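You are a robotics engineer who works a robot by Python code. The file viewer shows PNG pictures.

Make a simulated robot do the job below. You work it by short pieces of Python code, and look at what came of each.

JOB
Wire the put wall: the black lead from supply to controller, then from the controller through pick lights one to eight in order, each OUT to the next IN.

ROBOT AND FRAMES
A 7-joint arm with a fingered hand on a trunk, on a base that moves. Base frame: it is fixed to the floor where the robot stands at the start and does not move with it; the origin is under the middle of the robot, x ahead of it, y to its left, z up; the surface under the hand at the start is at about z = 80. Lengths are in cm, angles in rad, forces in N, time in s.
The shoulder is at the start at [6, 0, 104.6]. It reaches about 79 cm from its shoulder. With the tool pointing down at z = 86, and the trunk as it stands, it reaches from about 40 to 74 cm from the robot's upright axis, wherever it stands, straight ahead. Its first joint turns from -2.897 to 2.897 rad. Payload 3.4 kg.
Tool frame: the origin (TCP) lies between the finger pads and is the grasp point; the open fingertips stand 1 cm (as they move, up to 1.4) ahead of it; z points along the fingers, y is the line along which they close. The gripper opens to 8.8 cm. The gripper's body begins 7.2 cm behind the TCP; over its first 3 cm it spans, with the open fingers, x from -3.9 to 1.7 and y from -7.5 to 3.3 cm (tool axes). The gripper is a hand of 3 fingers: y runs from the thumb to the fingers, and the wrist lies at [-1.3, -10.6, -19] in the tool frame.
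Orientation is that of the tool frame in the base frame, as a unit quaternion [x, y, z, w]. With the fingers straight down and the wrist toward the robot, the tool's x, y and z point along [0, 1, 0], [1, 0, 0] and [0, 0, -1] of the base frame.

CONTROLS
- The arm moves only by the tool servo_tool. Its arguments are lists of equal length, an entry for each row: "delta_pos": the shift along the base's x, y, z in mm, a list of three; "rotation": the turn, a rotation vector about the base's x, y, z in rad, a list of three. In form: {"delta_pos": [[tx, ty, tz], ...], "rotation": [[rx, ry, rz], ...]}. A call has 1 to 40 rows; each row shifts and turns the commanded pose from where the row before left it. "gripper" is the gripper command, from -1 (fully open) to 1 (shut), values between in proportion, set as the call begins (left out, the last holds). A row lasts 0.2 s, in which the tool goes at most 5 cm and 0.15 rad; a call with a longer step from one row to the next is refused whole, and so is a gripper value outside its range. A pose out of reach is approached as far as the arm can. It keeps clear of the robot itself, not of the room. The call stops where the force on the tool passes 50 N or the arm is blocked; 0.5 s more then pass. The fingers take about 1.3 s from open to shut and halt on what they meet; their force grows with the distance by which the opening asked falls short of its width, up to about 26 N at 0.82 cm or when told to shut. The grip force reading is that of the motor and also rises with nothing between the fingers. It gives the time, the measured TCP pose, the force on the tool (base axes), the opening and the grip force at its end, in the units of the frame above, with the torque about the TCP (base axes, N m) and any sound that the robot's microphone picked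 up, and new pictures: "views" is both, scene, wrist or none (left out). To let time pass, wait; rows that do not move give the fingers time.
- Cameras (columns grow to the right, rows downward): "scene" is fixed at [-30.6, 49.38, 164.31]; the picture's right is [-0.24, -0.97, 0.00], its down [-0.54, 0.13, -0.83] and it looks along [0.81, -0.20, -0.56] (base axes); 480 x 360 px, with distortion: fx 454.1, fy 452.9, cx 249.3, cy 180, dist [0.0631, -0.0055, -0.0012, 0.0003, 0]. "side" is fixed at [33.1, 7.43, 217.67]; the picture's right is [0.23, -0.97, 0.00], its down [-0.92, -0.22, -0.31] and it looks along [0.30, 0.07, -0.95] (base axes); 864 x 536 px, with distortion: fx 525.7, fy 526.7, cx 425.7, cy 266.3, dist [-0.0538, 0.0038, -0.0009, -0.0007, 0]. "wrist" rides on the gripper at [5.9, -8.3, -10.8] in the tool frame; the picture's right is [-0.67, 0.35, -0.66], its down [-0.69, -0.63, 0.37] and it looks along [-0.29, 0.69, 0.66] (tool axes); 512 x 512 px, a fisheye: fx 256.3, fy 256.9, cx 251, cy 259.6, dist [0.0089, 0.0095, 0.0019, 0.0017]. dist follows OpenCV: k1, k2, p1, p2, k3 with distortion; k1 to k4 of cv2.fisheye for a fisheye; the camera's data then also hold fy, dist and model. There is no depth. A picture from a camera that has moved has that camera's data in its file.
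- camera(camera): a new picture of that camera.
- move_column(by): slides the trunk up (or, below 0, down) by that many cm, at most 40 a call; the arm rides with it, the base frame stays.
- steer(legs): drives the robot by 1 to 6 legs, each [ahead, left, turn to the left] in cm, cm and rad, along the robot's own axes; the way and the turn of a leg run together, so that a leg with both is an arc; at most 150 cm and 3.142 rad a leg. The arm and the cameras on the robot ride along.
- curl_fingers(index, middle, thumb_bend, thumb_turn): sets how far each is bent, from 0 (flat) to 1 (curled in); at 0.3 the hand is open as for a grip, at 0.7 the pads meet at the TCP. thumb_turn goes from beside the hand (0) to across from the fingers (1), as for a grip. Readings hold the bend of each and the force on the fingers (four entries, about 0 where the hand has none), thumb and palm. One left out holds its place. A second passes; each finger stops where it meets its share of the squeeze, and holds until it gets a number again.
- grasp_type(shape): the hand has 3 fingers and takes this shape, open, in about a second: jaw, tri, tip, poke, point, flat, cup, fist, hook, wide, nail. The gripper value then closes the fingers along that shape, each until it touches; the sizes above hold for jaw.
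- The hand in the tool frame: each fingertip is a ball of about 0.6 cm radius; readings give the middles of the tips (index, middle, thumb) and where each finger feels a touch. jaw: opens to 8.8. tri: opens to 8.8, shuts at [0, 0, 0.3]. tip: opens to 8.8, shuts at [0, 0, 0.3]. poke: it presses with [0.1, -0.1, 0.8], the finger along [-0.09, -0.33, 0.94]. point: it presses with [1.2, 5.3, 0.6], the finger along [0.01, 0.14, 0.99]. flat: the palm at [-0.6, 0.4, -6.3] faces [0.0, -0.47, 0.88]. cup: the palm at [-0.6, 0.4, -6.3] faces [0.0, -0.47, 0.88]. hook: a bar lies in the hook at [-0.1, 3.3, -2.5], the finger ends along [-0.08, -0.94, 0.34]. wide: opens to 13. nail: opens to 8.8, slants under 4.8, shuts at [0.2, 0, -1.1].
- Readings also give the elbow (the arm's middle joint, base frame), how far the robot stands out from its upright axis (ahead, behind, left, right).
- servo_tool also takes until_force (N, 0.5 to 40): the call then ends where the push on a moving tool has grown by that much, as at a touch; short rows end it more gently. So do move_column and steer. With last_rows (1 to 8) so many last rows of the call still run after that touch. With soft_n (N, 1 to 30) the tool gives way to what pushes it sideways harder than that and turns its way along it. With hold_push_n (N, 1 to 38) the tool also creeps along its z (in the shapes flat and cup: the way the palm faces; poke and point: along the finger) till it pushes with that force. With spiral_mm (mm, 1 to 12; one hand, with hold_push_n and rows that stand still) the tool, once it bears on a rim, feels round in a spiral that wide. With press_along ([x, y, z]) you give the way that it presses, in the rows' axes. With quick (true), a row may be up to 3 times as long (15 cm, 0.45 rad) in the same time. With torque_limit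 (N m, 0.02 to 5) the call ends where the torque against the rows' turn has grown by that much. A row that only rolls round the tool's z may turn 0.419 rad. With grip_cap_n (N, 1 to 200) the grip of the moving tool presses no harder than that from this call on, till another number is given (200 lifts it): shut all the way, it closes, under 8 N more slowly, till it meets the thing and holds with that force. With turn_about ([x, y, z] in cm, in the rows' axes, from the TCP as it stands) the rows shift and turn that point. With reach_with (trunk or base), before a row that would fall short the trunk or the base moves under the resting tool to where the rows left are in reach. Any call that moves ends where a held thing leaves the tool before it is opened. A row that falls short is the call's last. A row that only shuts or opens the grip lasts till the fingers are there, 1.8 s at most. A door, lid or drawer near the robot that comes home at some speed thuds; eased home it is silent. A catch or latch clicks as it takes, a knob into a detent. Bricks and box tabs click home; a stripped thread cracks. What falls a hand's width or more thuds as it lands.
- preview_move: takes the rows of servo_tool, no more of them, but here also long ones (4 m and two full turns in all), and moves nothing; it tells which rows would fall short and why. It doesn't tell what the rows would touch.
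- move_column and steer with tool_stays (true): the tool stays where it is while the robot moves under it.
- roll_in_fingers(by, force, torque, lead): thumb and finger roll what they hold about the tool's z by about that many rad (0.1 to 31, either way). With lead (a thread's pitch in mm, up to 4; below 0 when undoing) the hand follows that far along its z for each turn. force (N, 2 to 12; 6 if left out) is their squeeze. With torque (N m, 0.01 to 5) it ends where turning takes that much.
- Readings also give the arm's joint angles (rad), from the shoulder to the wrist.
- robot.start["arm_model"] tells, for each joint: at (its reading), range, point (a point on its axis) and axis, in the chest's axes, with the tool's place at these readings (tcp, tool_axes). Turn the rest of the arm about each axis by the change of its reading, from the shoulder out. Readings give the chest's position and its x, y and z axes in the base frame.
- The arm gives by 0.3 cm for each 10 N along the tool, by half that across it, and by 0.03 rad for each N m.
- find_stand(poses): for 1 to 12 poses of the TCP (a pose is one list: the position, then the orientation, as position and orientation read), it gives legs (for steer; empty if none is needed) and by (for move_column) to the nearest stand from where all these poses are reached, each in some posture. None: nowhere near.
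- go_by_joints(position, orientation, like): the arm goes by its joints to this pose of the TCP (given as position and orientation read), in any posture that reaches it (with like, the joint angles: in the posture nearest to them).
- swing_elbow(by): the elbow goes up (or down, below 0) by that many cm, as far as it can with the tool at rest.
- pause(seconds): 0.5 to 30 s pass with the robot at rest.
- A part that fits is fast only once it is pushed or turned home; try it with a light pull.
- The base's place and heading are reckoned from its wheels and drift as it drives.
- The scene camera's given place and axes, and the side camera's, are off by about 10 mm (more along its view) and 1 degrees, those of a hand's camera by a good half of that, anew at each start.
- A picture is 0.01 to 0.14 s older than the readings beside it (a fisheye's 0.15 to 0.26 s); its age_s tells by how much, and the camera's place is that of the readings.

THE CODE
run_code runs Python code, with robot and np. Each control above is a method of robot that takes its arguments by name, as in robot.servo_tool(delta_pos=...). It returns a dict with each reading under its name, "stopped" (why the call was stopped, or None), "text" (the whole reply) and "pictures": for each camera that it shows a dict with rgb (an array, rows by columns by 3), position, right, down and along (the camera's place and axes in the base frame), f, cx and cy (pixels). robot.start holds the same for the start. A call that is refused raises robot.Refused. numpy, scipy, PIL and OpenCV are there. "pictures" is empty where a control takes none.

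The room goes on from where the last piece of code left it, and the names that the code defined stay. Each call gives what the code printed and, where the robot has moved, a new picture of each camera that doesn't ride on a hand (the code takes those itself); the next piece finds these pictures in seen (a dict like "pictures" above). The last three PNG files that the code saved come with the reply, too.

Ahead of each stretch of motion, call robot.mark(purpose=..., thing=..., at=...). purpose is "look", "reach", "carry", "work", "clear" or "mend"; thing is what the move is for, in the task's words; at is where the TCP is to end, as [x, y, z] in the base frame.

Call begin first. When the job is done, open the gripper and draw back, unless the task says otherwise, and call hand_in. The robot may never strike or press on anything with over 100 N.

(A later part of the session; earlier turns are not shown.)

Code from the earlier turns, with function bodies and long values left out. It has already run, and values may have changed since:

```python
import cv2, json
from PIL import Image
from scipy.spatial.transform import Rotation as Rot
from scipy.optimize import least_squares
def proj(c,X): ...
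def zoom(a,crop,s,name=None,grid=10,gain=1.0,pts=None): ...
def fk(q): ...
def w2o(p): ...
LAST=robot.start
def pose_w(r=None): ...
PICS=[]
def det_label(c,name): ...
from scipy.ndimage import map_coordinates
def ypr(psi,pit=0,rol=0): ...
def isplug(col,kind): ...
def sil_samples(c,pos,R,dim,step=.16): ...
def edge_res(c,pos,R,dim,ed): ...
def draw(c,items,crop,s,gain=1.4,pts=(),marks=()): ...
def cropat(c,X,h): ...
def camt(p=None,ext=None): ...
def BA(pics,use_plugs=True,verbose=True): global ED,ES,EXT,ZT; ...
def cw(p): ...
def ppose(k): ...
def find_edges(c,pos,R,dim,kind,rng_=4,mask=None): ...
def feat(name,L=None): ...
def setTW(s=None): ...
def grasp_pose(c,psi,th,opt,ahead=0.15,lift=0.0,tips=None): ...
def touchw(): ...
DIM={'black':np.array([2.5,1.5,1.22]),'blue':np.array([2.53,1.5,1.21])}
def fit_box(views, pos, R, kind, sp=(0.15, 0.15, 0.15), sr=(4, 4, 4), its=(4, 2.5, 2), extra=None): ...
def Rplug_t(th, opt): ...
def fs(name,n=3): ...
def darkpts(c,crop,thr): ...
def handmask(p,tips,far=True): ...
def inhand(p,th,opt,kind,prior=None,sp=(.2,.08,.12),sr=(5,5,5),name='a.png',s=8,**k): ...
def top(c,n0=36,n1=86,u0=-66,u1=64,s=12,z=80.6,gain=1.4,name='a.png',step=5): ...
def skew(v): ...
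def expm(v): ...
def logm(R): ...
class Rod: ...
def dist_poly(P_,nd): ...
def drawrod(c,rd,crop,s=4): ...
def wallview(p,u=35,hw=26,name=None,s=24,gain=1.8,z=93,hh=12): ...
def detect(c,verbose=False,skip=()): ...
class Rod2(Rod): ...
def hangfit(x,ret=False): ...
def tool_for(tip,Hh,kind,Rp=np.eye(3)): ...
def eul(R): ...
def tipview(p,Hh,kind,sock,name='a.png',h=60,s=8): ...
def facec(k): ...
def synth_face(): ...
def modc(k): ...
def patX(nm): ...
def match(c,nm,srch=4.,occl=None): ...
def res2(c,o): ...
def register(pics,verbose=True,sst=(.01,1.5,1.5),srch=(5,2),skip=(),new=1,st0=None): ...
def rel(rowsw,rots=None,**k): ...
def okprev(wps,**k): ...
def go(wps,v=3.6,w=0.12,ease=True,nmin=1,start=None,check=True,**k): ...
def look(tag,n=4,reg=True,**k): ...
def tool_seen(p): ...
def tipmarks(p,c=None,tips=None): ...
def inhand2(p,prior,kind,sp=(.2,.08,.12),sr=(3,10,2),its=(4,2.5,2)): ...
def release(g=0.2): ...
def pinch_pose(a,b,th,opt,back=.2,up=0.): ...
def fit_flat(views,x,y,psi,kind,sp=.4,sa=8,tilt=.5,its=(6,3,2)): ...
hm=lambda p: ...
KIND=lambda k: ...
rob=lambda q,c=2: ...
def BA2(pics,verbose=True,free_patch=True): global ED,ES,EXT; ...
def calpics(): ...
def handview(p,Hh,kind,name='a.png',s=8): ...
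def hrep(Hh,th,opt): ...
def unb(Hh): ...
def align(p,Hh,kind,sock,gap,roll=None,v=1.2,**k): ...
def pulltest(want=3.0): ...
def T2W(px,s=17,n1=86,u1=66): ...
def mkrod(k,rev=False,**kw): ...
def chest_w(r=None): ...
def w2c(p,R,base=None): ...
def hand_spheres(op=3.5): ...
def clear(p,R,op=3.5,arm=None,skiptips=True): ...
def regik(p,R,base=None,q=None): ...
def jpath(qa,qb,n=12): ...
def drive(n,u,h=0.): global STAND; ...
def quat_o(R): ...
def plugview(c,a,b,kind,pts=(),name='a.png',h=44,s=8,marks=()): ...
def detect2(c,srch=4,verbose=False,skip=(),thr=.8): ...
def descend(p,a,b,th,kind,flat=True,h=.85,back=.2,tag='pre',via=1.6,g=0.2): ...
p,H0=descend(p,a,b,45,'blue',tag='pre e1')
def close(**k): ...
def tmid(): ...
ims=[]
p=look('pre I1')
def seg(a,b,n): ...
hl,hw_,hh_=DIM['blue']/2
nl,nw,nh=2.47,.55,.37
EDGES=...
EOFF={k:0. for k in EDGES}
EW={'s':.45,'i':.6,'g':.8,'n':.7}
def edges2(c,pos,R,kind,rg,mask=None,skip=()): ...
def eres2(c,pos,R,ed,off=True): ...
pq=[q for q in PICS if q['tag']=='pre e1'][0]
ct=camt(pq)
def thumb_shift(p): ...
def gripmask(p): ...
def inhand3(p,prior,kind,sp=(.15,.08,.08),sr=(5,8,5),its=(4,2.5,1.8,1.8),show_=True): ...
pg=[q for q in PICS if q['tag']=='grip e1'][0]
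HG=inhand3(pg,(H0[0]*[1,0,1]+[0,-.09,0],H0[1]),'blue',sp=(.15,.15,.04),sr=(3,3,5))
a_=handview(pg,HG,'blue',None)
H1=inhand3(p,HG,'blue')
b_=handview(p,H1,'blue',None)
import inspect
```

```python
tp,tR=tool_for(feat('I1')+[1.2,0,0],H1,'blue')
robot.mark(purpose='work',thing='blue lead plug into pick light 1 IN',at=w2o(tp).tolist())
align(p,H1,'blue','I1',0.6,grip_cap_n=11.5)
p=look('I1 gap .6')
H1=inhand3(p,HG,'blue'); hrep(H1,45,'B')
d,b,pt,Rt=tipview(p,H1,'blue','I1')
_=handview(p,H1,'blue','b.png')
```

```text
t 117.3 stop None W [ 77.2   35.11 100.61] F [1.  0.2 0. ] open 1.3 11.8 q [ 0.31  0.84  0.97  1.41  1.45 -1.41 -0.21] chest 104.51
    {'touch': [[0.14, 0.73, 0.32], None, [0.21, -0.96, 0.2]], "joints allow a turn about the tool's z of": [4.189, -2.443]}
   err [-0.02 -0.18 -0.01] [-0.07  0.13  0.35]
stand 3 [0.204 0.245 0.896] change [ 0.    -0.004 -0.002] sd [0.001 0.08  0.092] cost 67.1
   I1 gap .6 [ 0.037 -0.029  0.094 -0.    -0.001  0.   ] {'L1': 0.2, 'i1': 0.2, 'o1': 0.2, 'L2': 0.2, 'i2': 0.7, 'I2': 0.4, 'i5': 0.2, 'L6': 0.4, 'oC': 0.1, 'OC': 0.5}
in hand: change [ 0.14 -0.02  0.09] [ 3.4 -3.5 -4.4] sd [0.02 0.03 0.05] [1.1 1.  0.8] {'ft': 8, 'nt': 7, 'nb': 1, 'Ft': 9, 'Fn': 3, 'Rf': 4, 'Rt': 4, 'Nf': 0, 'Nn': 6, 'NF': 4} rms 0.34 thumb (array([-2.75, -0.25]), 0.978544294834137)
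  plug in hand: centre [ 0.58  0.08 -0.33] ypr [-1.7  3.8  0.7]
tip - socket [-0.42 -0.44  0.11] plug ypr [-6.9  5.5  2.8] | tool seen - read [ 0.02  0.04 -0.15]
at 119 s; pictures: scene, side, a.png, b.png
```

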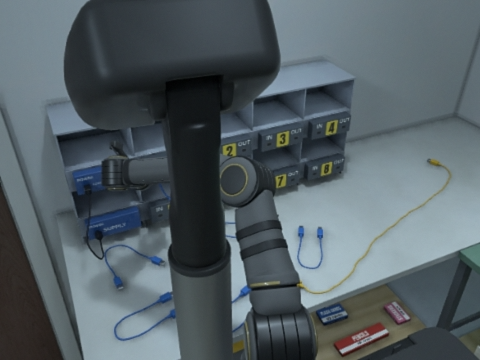

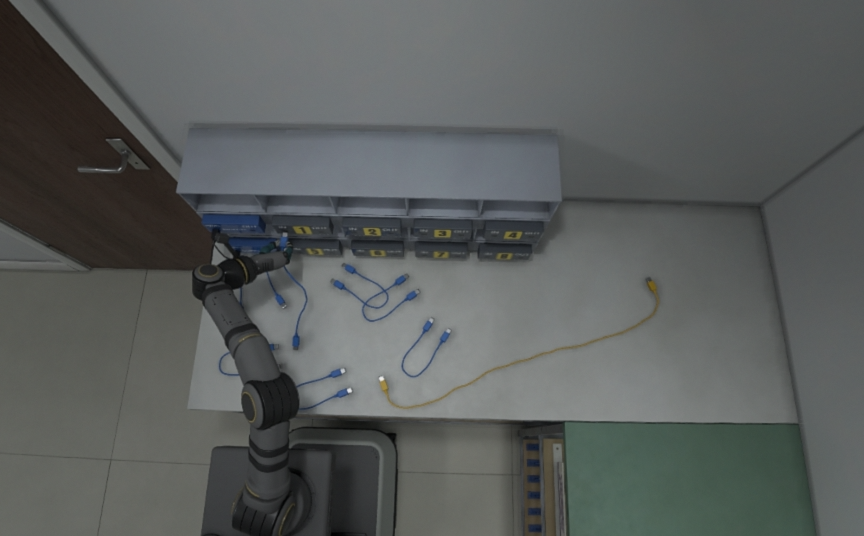

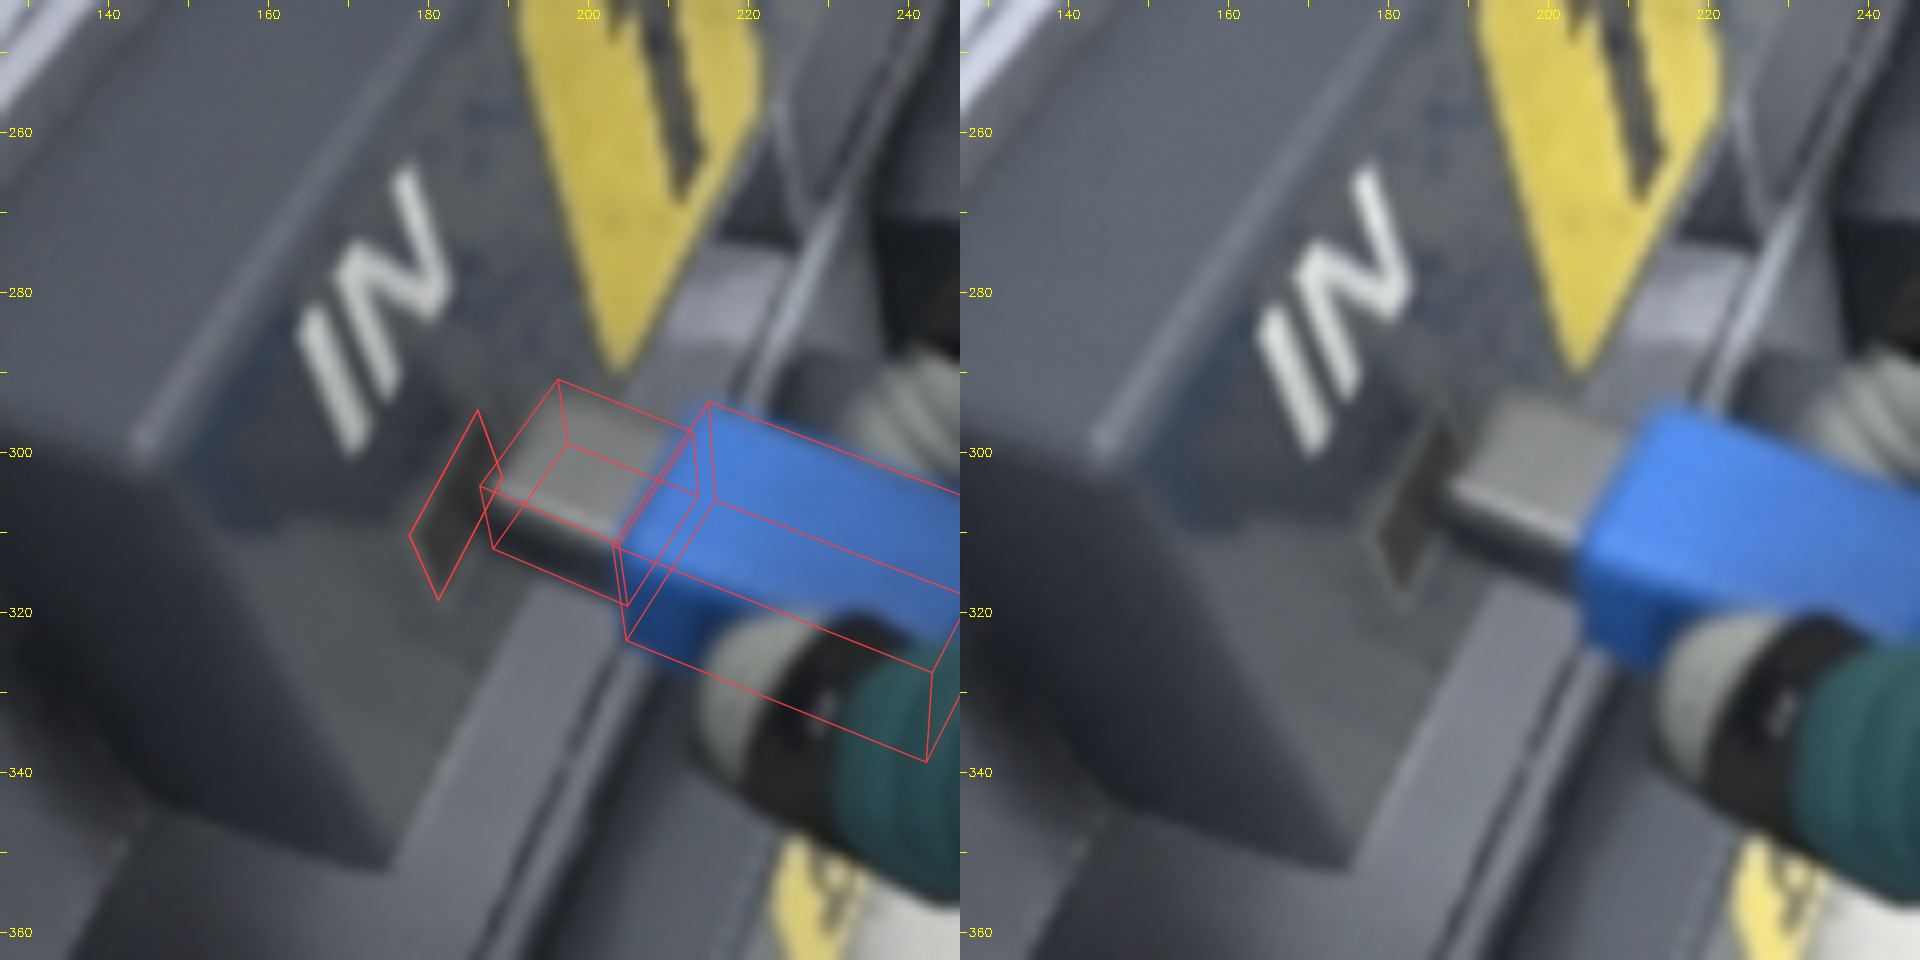

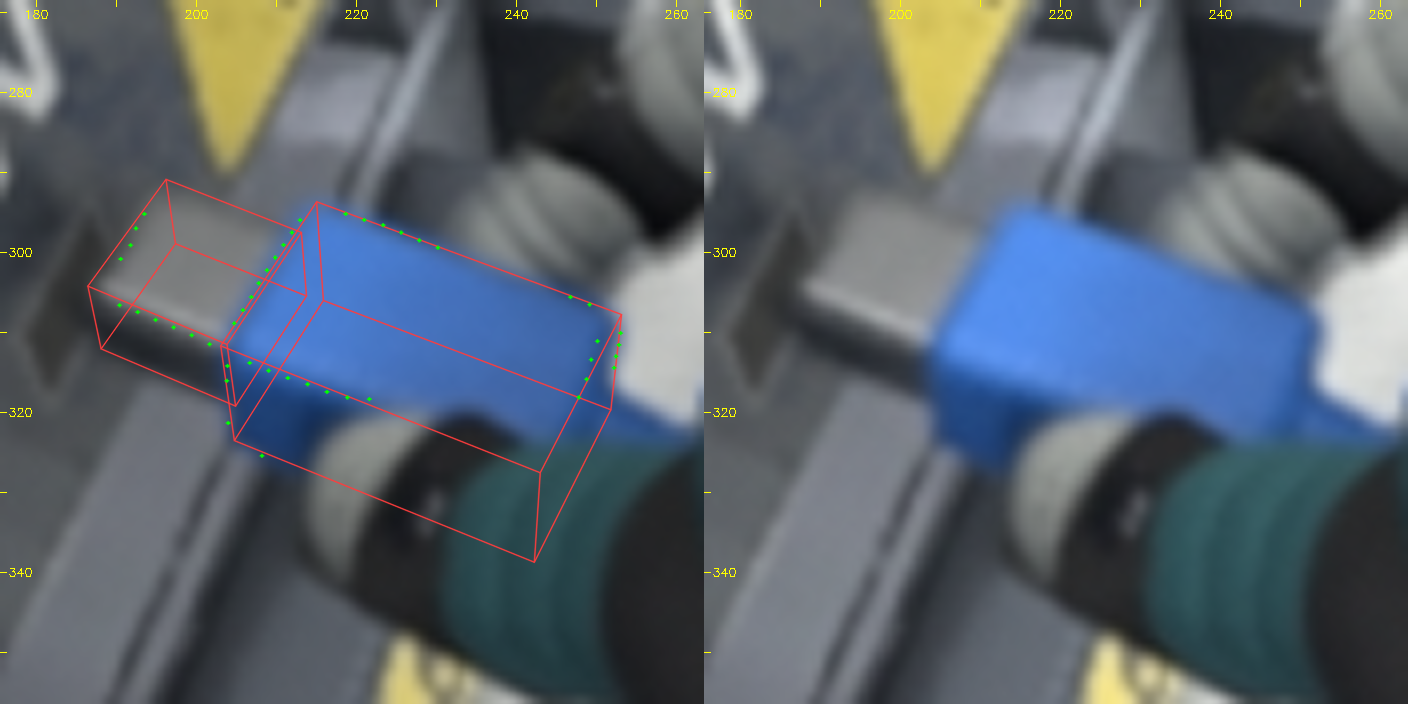

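```python
p=look('I1 gap .6 b',n=6)
for pr in (HG,H1):
    Hx=inhand3(p,(HG[0],pr[1]),'blue',sp=(.2,.08,.08)); hrep(Hx,45,'B')
    d,b,pt,Rt=tipview(p,Hx,'blue','I1')
_=handview(p,Hx,'blue','b.png')
print(LAST['fingertips'],LAST['finger forces'])
print(EDGES)
```

```text
stand 3 [0.205 0.312 0.771] change [ 0.001  0.067 -0.125] sd [0.001 0.085 0.098] cost 53.1
   I1 gap .6 b [ 0.025 -0.062  0.079 -0.001 -0.001  0.001] {'L1': 0.0, 'i1': 0.4, 'o1': 0.3, 'L2': 0.1, 'i2': 0.6, 'I2': 0.4, 'i5': 0.2, 'L6': 0.3, 'oC': 0.1, 'OC': 0.6}
in hand: change [0.08 0.   0.1 ] [ 5.8 -1.7 -4.5] sd [0.02 0.03 0.05] [1.  0.9 0.8] {'ft': 5, 'nt': 7, 'nb': 2, 'Ft': 9, 'Fn': 3, 'Rf': 4, 'Rt': 4, 'Nf': 6, 'Nn': 5, 'NF': 5} rms 0.39 thumb (array([-2.5, -0.5]), 0.9743574261665344)
  plug in hand: centre [ 0.53  0.1  -0.32] ypr [-1.8  2.   3. ]
tip - socket [-0.47 -0.42  0.04] plug ypr [-7.   3.7  5. ] | tool seen - read [ 0.02  0.   -0.16]
in hand: change [0.09 0.01 0.08] [ 2.   1.3 -0.9] sd [0.02 0.03 0.05] [1.  1.  0.8] {'ft': 8, 'nt': 7, 'nb': 2, 'Ft': 9, 'Fn': 3, 'Rf': 4, 'Rt': 4, 'Nf': 4, 'Nn': 6, 'NF': 4} rms 0.4 thumb (array([-2.5, -0.5]), 0.9743574261665344)
  plug in hand: centre [ 0.53  0.1  -0.33] ypr [-2.5  2.5  2.7]
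tip - socket [-0.47 -0.45  0.05] plug ypr [-7.7  4.2  4.8] | tool seen - read [ 0.02  0.   -0.16]
[[0.19, 1.03, 0.32], [-0.72, -0.25, -5.02], [0.23, -1.36, 0.17]] [10.7, 0.0, 0.0, 0.1, 10.6, 0.0]
{'ft': (array([[-0.993, -0.747,  0.618],
       [-0.84 , -0.747,  0.618],
       [-0.687, -0.747,  0.618],
       [-0.535, -0.747,  0.618],
       [-0.382, -0.747,  0.618],
       [-0.229, -0.747,  0.618],
       [-0.076, -0.747,  0.618],
       [ 0.076, -0.747,  0.618],
       [ 0.229, -0.747,  0.618],
       [ 0.382, -0.747,  0.618],
       [ 0.535, -0.747,  0.618],
       [ 0.687, -0.747,  0.618],
       [ 0.84 , -0.747,  0.618],
       [ 0.993, -0.747,  0.618]]), (0, -1, 1), 's'), 'nt': (array([[-0.993,  0.747,  0.618],
       [-0.84 ,  0.747,  0.618],
       [-0.687,  0.747,  0.618],
       [-0.535,  0.747,  0.618],
       [-0.382,  0.747,  0.618],
       [-0.229,  0.747,  0.618],
       [-0.076,  0.747,  0.618],
       [ 0.076,  0.747,  0.618],
       [ 0.229,  0.747,  0.618],
       [ 0.382,  0.747,  0.618],
       [ 0.535,  0.747,  0.618],
       [ 0.687,  0.747,  0.618],
       [ 0.84 ,  0.747,  0.618],
       [ 0.993,  0.747,  0.618]]), (0, 1, -1), 'i'), 'nb': (array([[-0.993,  0.747, -0.618],
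       [-0.84 ,  0.747, -0.618],
       [-0.687,  0.747, -0.618],
       [-0.535,  0.747, -0.618],
       [-0.382,  0.747, -0.618],
       [-0.229,  0.747, -0.618],
       [-0.076,  0.747, -0.618],
       [ 0.076,  0.747, -0.618],
       [ 0.229,  0.747, -0.618],
       [ 0.382,  0.747, -0.618],
       [ 0.535,  0.747, -0.618],
       [ 0.687,  0.747, -0.618],
       [ 0.84 ,  0.747, -0.618],
       [ 0.993,  0.747, -0.618]]), (0, 1, -1), 's'), 'Ft': (array([[ 1.243, -0.527,  0.618],
       [ 1.243, -0.395,  0.618],
       [ 1.243, -0.263,  0.618],
       [ 1.243, -0.132,  0.618],
       [ 1.243,  0.   ,  0.618],
       [ 1.243,  0.132,  0.618],
       [ 1.243,  0.263,  0.618],
       [ 1.243,  0.395,  0.618],
       [ 1.243,  0.527,  0.618]]), (1, 0, 0), 's'), 'Fn': (array([[ 1.243,  0.747, -0.368],
       [ 1.243,  0.747, -0.184],
       [ 1.243,  0.747,  0.   ],
       [ 1.243,  0.747,  0.184],
       [ 1.243,  0.747,  0.368]]), (1, 0, 0), 's'), 'Rf': (array([[-1.243, -0.747, -0.05 ],
       [-1.243, -0.747,  0.099],
       [-1.243, -0.747,  0.249],
       [-1.243, -0.747,  0.398]]), (-1, 0, 0), 's'), 'Rt': (array([[-1.243, -0.447,  0.618],
       [-1.243, -0.281,  0.618],
       [-1.243, -0.116,  0.618],
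       [-1.243,  0.05 ,  0.618],
       [-1.243,  0.216,  0.618],
       [-1.243,  0.381,  0.618],
       [-1.243,  0.547,  0.618]]), (-1, 0, 0), 'i'), 'Nf': (array([[ 1.543, -0.55 ,  0.37 ],
       [ 1.678, -0.55 ,  0.37 ],
       [ 1.814, -0.55 ,  0.37 ],
       [ 1.949, -0.55 ,  0.37 ],
       [ 2.085, -0.55 ,  0.37 ],
       [ 2.22 , -0.55 ,  0.37 ]]), (0, -1, 1), 'g'), 'Nn': (array([[1.443, 0.55 , 0.37 ],
       [1.598, 0.55 , 0.37 ],
       [1.754, 0.55 , 0.37 ],
       [1.909, 0.55 , 0.37 ],
       [2.065, 0.55 , 0.37 ],
       [2.22 , 0.55 , 0.37 ]]), (0, 1, -1), 'n'), 'NF': (array([[ 2.47 , -0.37 ,  0.37 ],
       [ 2.47 , -0.222,  0.37 ],
       [ 2.47 , -0.074,  0.37 ],
       [ 2.47 ,  0.074,  0.37 ],
       [ 2.47 ,  0.222,  0.37 ],
       [ 2.47 ,  0.37 ,  0.37 ]]), (1, 0, 0), 'g')}
at 119 s; pictures: a.png, b.png
```

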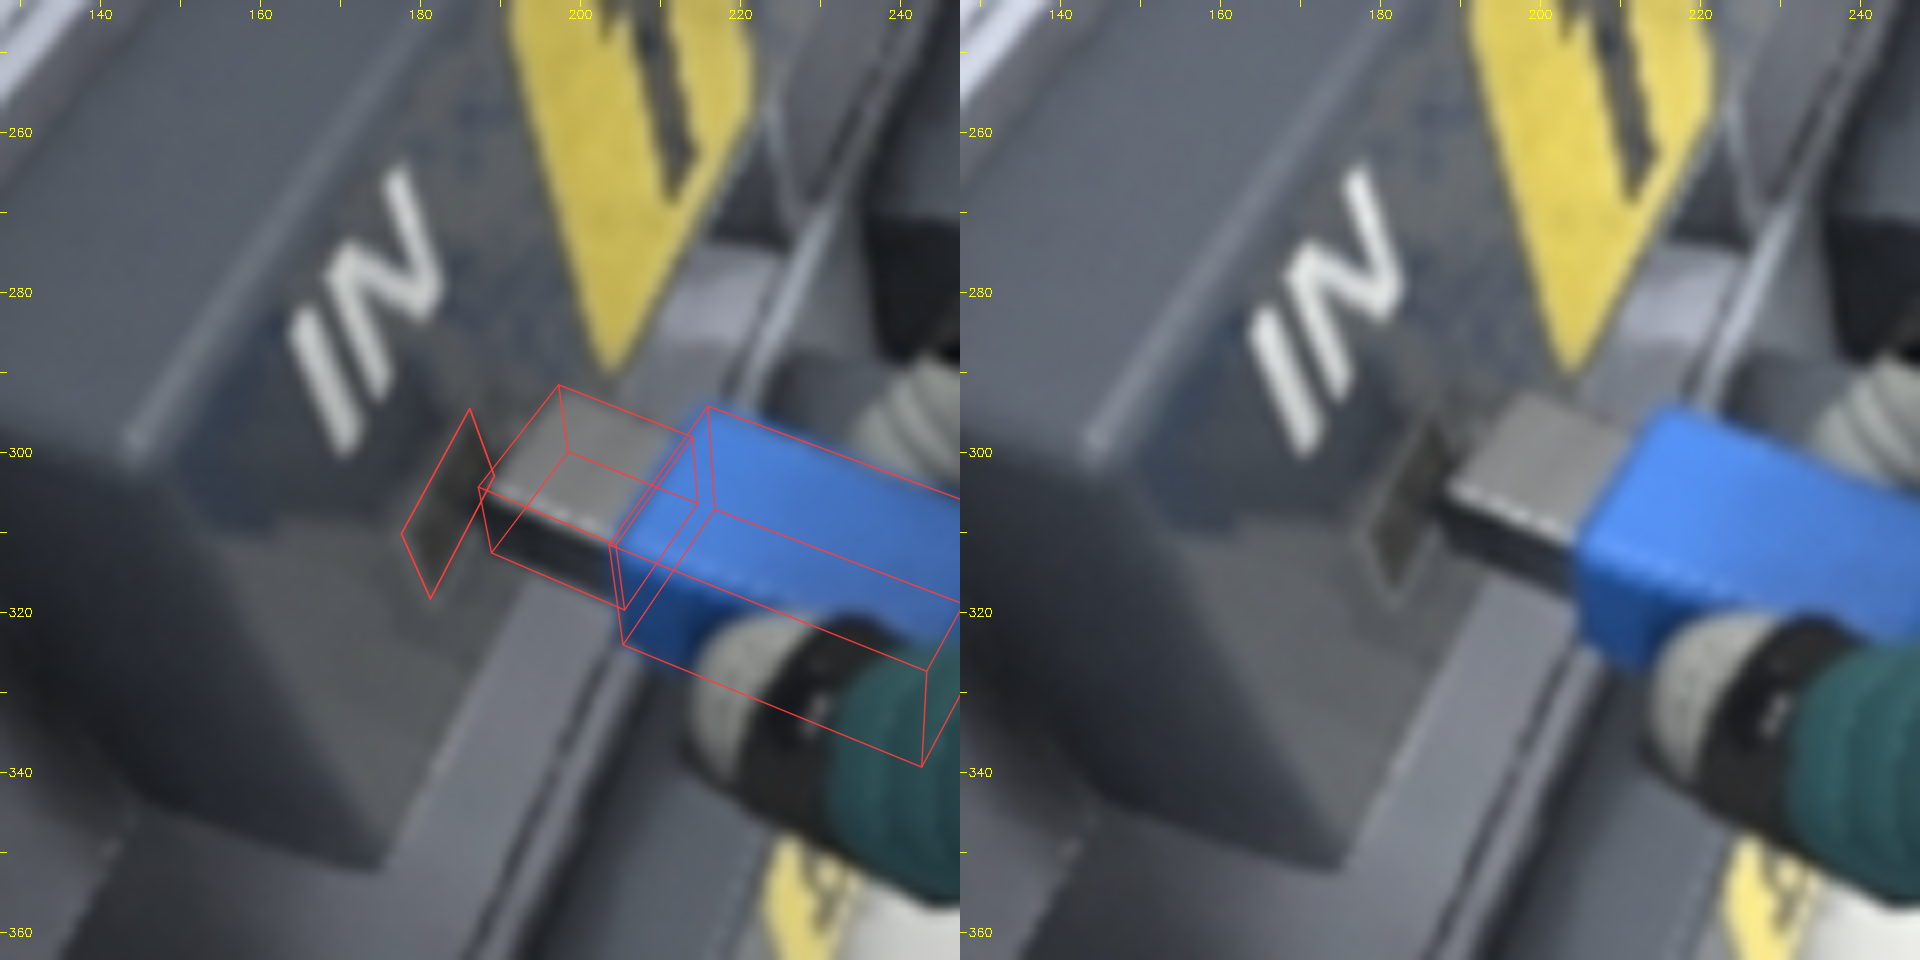

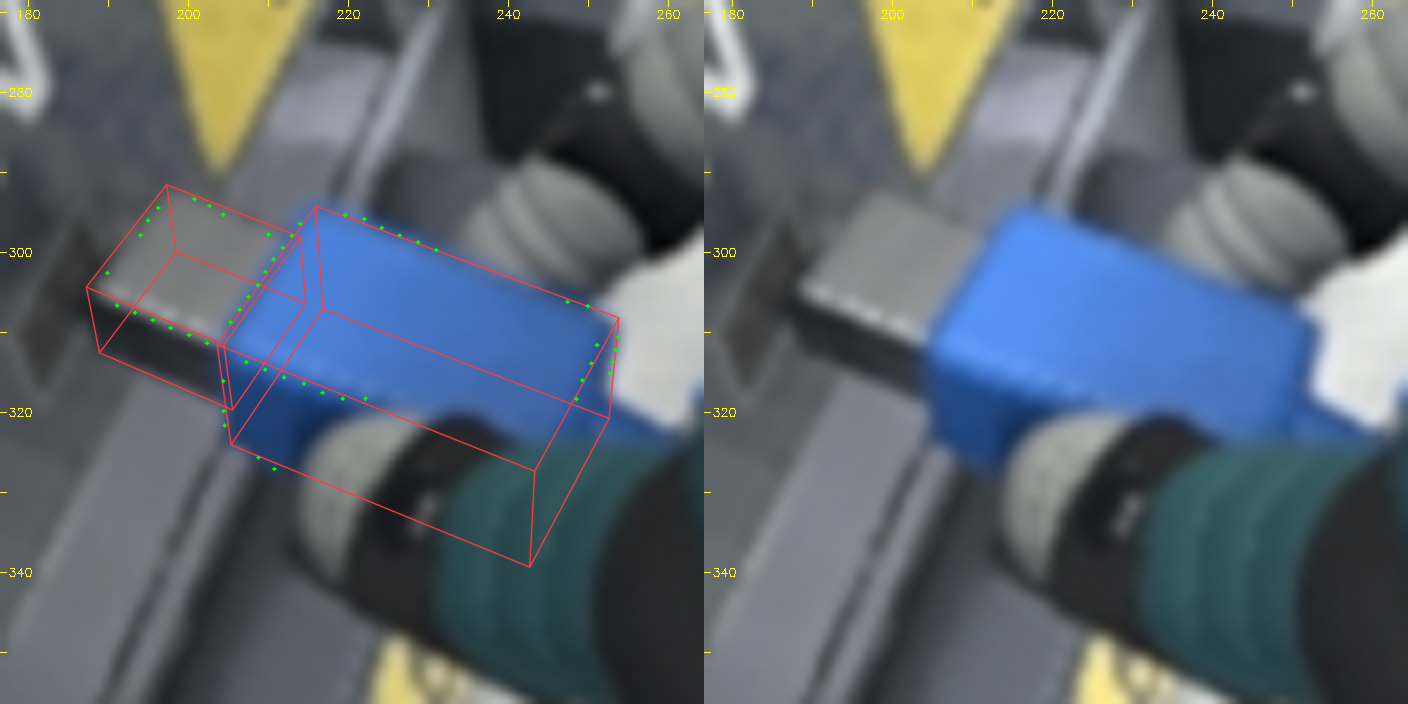

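```python
H1=Hx
align(p,H1,'blue','I1',0.3)
p=look('I1 gap .3',n=6)
Hx=inhand3(p,(HG[0],H1[1]),'blue',sp=(.2,.08,.08)); hrep(Hx,45,'B')
d,b,pt,Rt=tipview(p,Hx,'blue','I1')
print(LAST['fingertips'],LAST['finger forces'])
```

```text
t 120.1 stop None W [ 77.51  35.11 100.83] F [ 0.9  0.9 -0.3] open 1.26 11.1 q [ 0.33  0.82  0.97  1.44  1.44 -1.36 -0.36] chest 104.51
    {'touch': [[0.03, 0.69, 0.3], None, [0.14, -0.95, 0.27]], "joints allow a turn about the tool's z of": [4.363, -4.887]}
   err [ 0.1 -0.1  0.2] [ 0.24 -0.56 -0.67]
stand 3 [0.204 0.207 0.889] change [-0.002 -0.105  0.118] sd [0.001 0.085 0.098] cost 49.5
   I1 gap .3 [ 0.001  0.071 -0.038  0.002 -0.    -0.   ] {'L1': 0.1, 'i1': 0.4, 'o1': 0.3, 'O1': 1.7, 'L2': 0.1, 'i2': 0.4, 'I2': 0.4, 'i5': 0.4, 'oC': 0.2, 'OC': 0.5}
in hand: change [0.07 0.01 0.08] [-1.3 -3.   0.5] sd [0.02 0.03 0.04] [1.1 1.3 1. ] {'ft': 8, 'nt': 5, 'nb': 2, 'Ft': 6, 'Fn': 4, 'Rf': 4, 'Rt': 1, 'Nf': 1, 'Nn': 6, 'NF': 5} rms 0.32 thumb (array([-2.5 , -0.75]), 0.9696299433708191)
  plug in hand: centre [ 0.52  0.09 -0.34] ypr [-2.1  5.5  1.4]
tip - socket [-0.28  0.13  0.2 ] plug ypr [ 0.1  3.5 -1. ] | tool seen - read [-0.08  0.24 -0.15]
[[-0.02, 0.99, 0.31], [-0.72, -0.25, -5.02], [0.11, -1.25, 0.23]] [9.6, 0.0, 0.0, 0.1, 9.6, 0.0]
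at 121 s; pictures: scene, side, a.png
```

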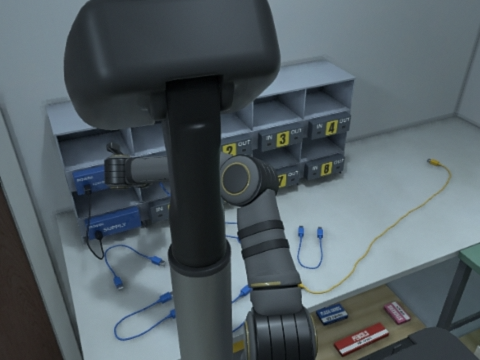

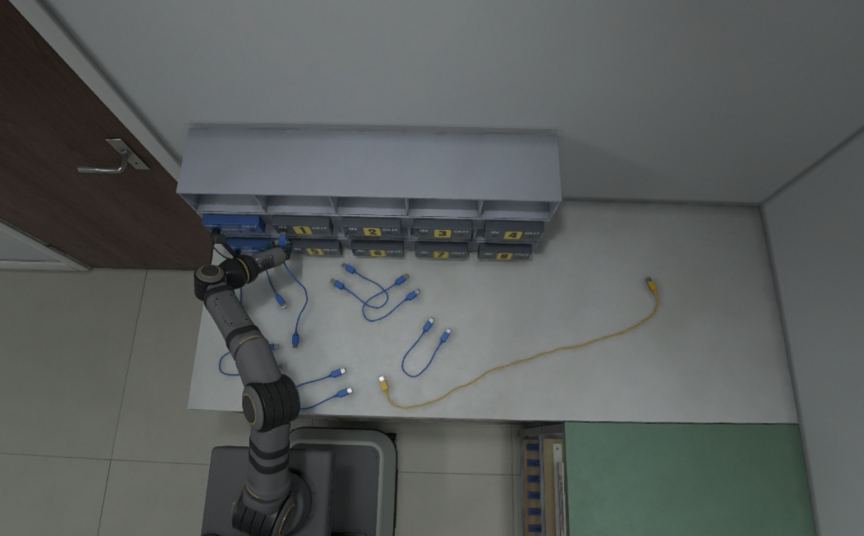

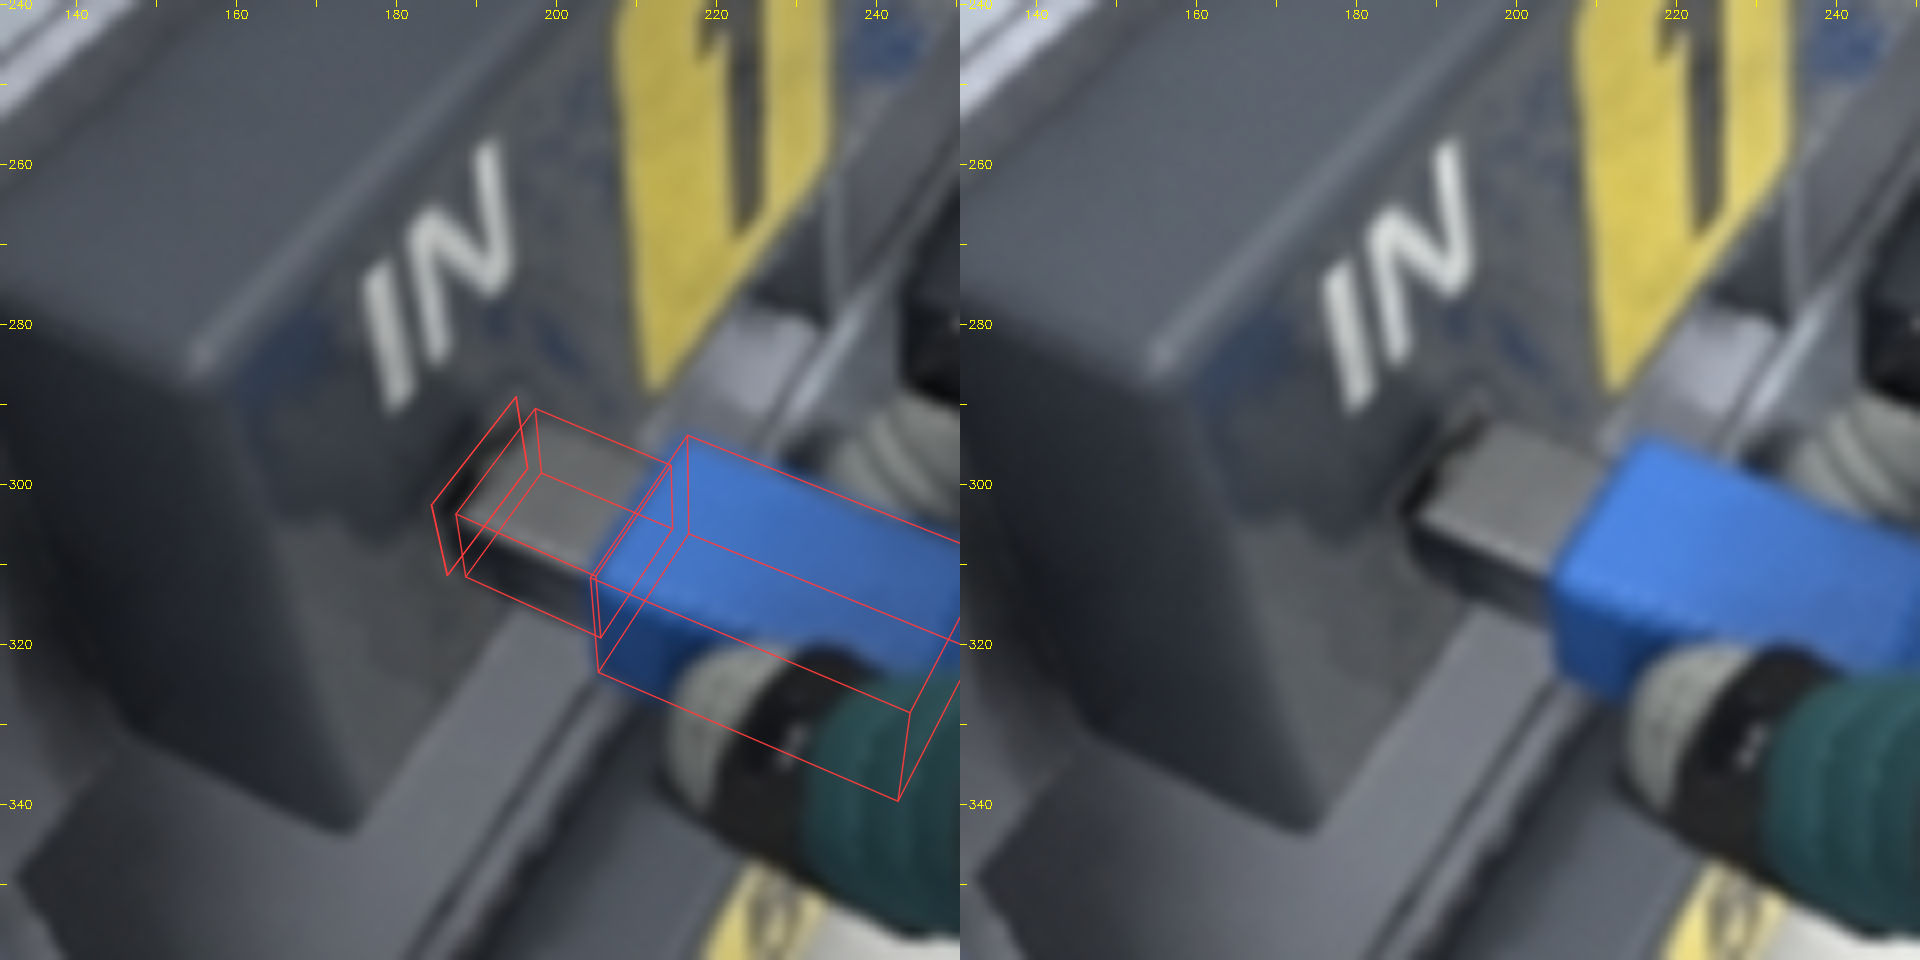

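```python
r=rel([[.08,-.045,-.06]]*2+[[.1,0,0]]*7,until_force=3.5)
p=look('I1 fed',n=6)
Hx=inhand3(p,(HG[0],Hx[1]),'blue',sp=(.2,.08,.08)); hrep(Hx,45,'B')
d,b,pt,Rt=tipview(p,Hx,'blue','I1')
print(LAST['fingertips'],LAST['finger forces'])
```

```text
t 122.7 stop stopped in row 7: the force on the tool changed by as much as was asked; the commanded pose now lies on the row's line, as far along as the tool got W [ 77.99  35.09 100.65] F [-1.  -0.9  0.4] open 1.26 11.6 q [ 0.32  0.83  0.96  1.42  1.44 -1.35 -0.37] chest 104.51
    {'touch': [[-0.04, 0.69, 0.29], None, [-0.04, -0.9, 0.31]], "joints allow a turn about the tool's z of": [4.363, -4.887], 'stopped in row 7': "the force on the tool changed by as much as was asked; the commanded pose now lies on the row's line, as far along as the tool got"}
stand 3 [0.204 0.23  0.844] change [ 0.001  0.023 -0.045] sd [0.001 0.082 0.093] cost 54.9
   I1 fed [ 0.025  0.086  0.059  0.002 -0.001 -0.001] {'L1': 0.1, 'i1': 0.4, 'o1': 0.3, 'L2': 0.2, 'i2': 0.2, 'I2': 2.0, 'i5': 0.3, 'oC': 0.1, 'OC': 0.5}
in hand: change [-0.05 -0.01  0.06] [1.9 4.5 4.2] sd [0.02 0.03 0.05] [1.3 0.9 0.8] {'ft': 7, 'nt': 2, 'nb': 1, 'Ft': 7, 'Fn': 2, 'Rf': 4, 'Rt': 4, 'Nf': 6, 'Nn': 6, 'NF': 6} rms 0.3 thumb (array([0.  , 1.25]), 0.9705476760864258)
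  plug in hand: centre [ 0.39  0.08 -0.36] ypr [2.2 1.2 3.1]
tip - socket [-0.07  0.18 -0.07] plug ypr [ 4.2 -0.9  0.8] | tool seen - read [-0.21  0.15 -0.03]
[[-0.02, 0.99, 0.31], [-0.72, -0.25, -5.02], [-0.11, -1.32, 0.17]] [10.4, 0.1, 0.0, 0.1, 10.2, 0.1]
at 123 s; pictures: scene, side, a.png
```

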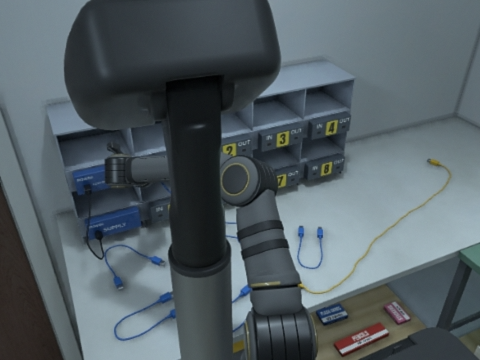

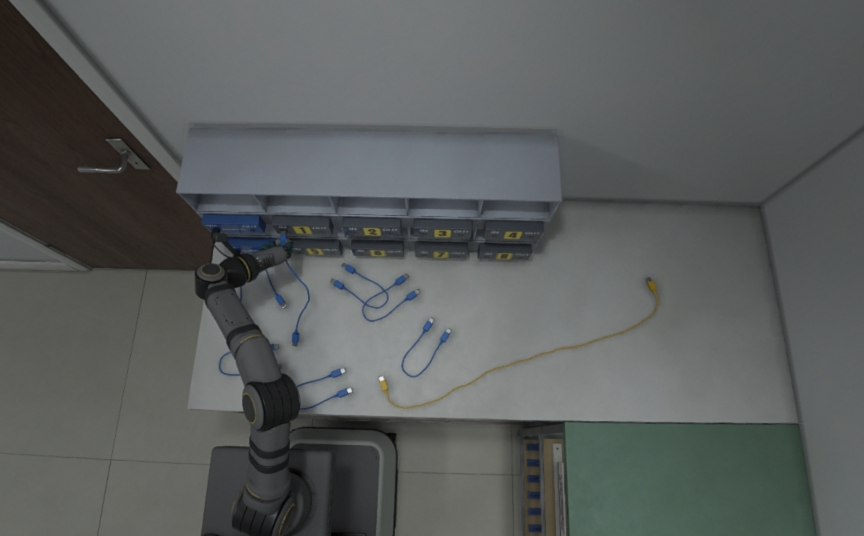

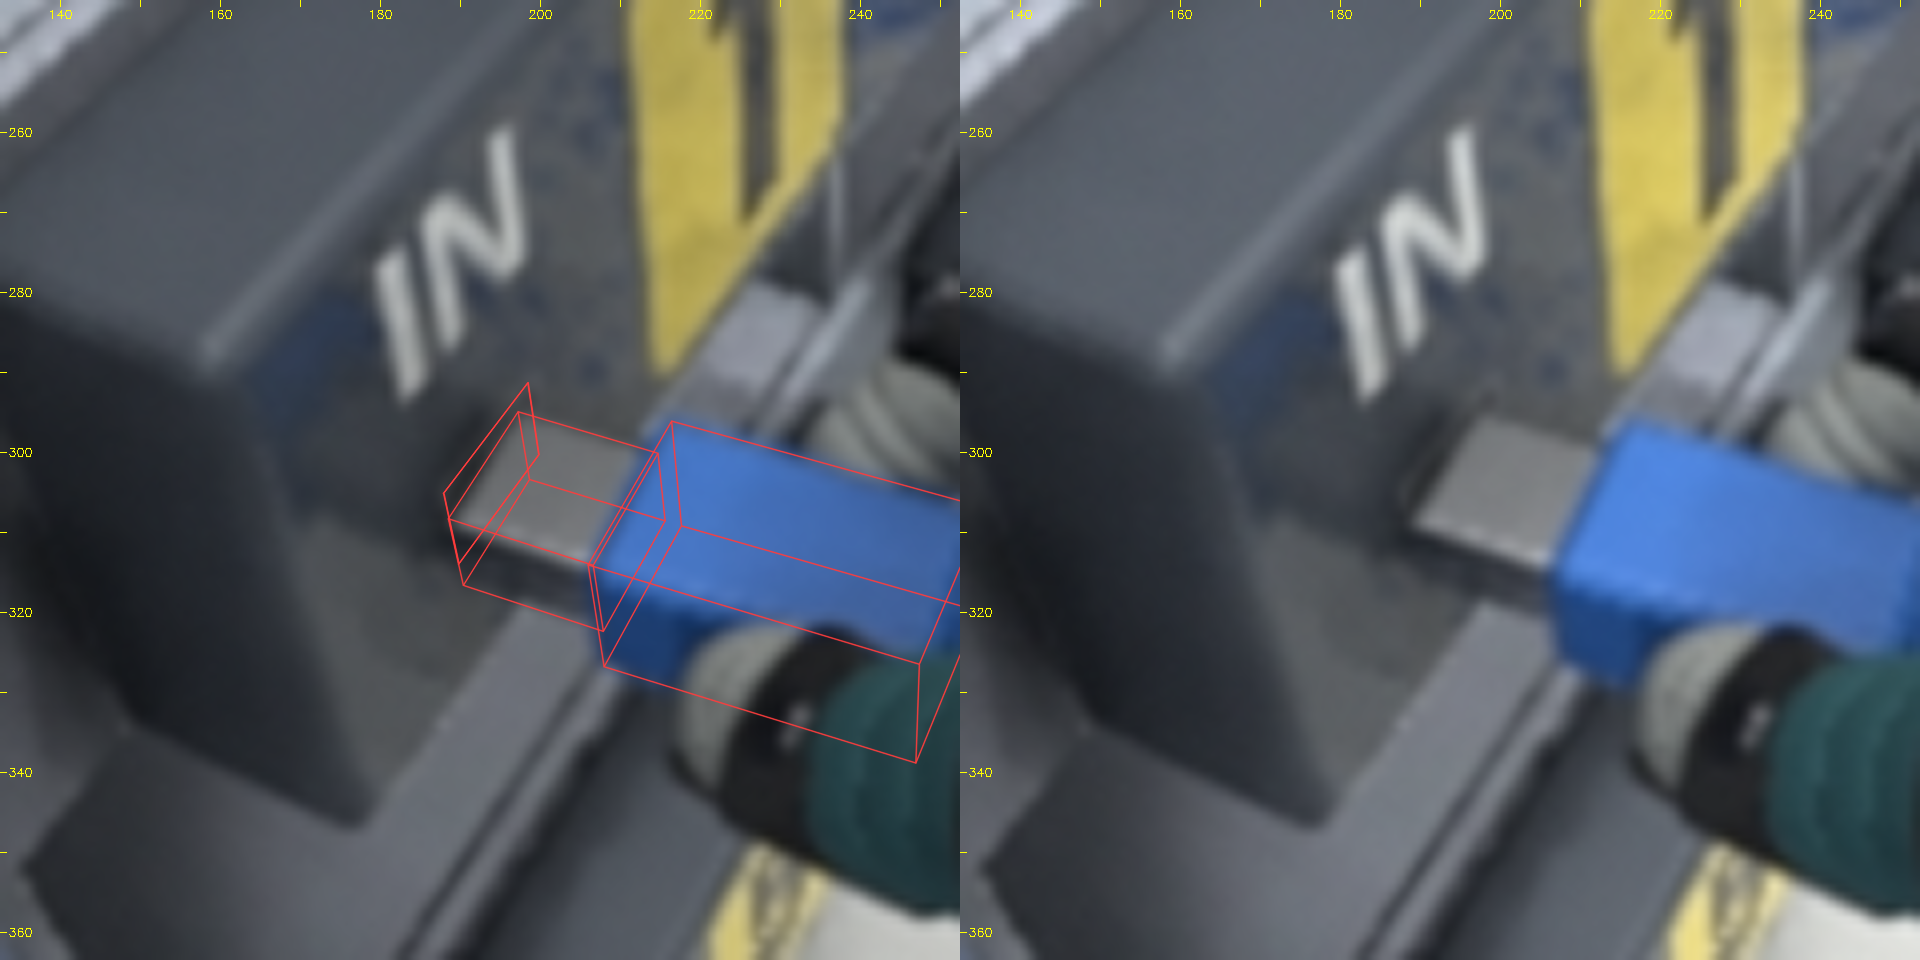

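```python
def nudge(p,Hh,kind,sock,gap,du=0,dz=0,yaw=0,pit=0,rol=0,kr=1.,n=2,**k):
    pt,Rt=tool_seen(p); b=Rt@Hh[1]; Rp=ypr(*np.radians([yaw,pit,rol]))
    Rp=(Rot.from_rotvec(kr*Rot.from_matrix(Rp@b.T).as_rotvec())).as_matrix()@b
    tp,tR=tool_for(feat(sock)+[-gap,du,dz],Hh,kind,Rp)
    dp=tp-pt; dr=Rot.from_matrix(tR@Rt.T).as_rotvec(); n=max(n,int(np.ceil(np.linalg.norm(dr)/.08)),int(np.ceil(np.linalg.norm(dp)/1.)))
    print('nudge',dp.round(2),np.degrees(dr).round(1))
    return rel([dp/n]*n,[dr/n]*n,**k)
def see(tag,Hp,sock,kind='blue',th=45,n=6):
    global p,Hx,d,b,pt,Rt
    p=look(tag,n=n)
    Hx=inhand3(p,(HG[0],Hp[1]),kind,sp=(.2,.08,.08)); hrep(Hx,th,'B')
    d,b,pt,Rt=tipview(p,Hx,kind,sock)
    print(LAST['fingertips'],LAST['finger forces'])
nudge(p,Hx,'blue','I1',.17,du=-.02,yaw=0.5,kr=1)
see('I1 b',Hx,'I1')
```

```text
nudge [-0.11 -0.01  0.03] [-0.7 -1.  -3.7]
t 123.8 stop None W [ 77.85  35.12 100.6 ] F [-0.5  0.9  0. ] open 1.34 11.2 q [ 0.28  0.85  0.94  1.38  1.44 -1.41 -0.33] chest 104.51
    {'touch': [[-0.01, 0.62, 0.34], None, [0.03, -0.88, 0.17]], "joints allow a turn about the tool's z of": [4.189, -5.061]}
stand 3 [0.204 0.217 0.858] change [ 0.    -0.013  0.014] sd [0.001 0.079 0.09 ] cost 55.7
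   I1 b [-0.014 -0.066 -0.029 -0.     0.     0.   ] {'L1': 0.1, 'i1': 0.3, 'o1': 0.2, 'L2': 0.5, 'i2': 0.5, 'I2': 0.5, 'i5': 0.3, 'oC': 0.1, 'OC': 0.7}
in hand: change [ 0.03 -0.06  0.  ] [-0.2 -1.8 -1.1] sd [0.02 0.04 0.04] [1.1 1.  0.8] {'ft': 7, 'nt': 5, 'nb': 2, 'Ft': 5, 'Fn': 2, 'Rf': 4, 'Rt': 4, 'Nf': 6, 'Nn': 6, 'NF': 6} rms 0.4 thumb (array([-1.25,  0.5 ]), 0.9683941602706909)
  plug in hand: centre [ 0.48  0.03 -0.42] ypr [1.1 3.  3. ]
tip - socket [-0.04 -0.14 -0.11] plug ypr [-0.1  1.5  0.1] | tool seen - read [-0.14  0.09 -0.07]
[[-0.02, 0.99, 0.31], [-0.72, -0.25, -5.02], [0.0, -1.31, 0.21]] [10.3, 0.0, 0.0, 0.0, 10.4, 0.1]
at 124 s; pictures: scene, side, a.png
```

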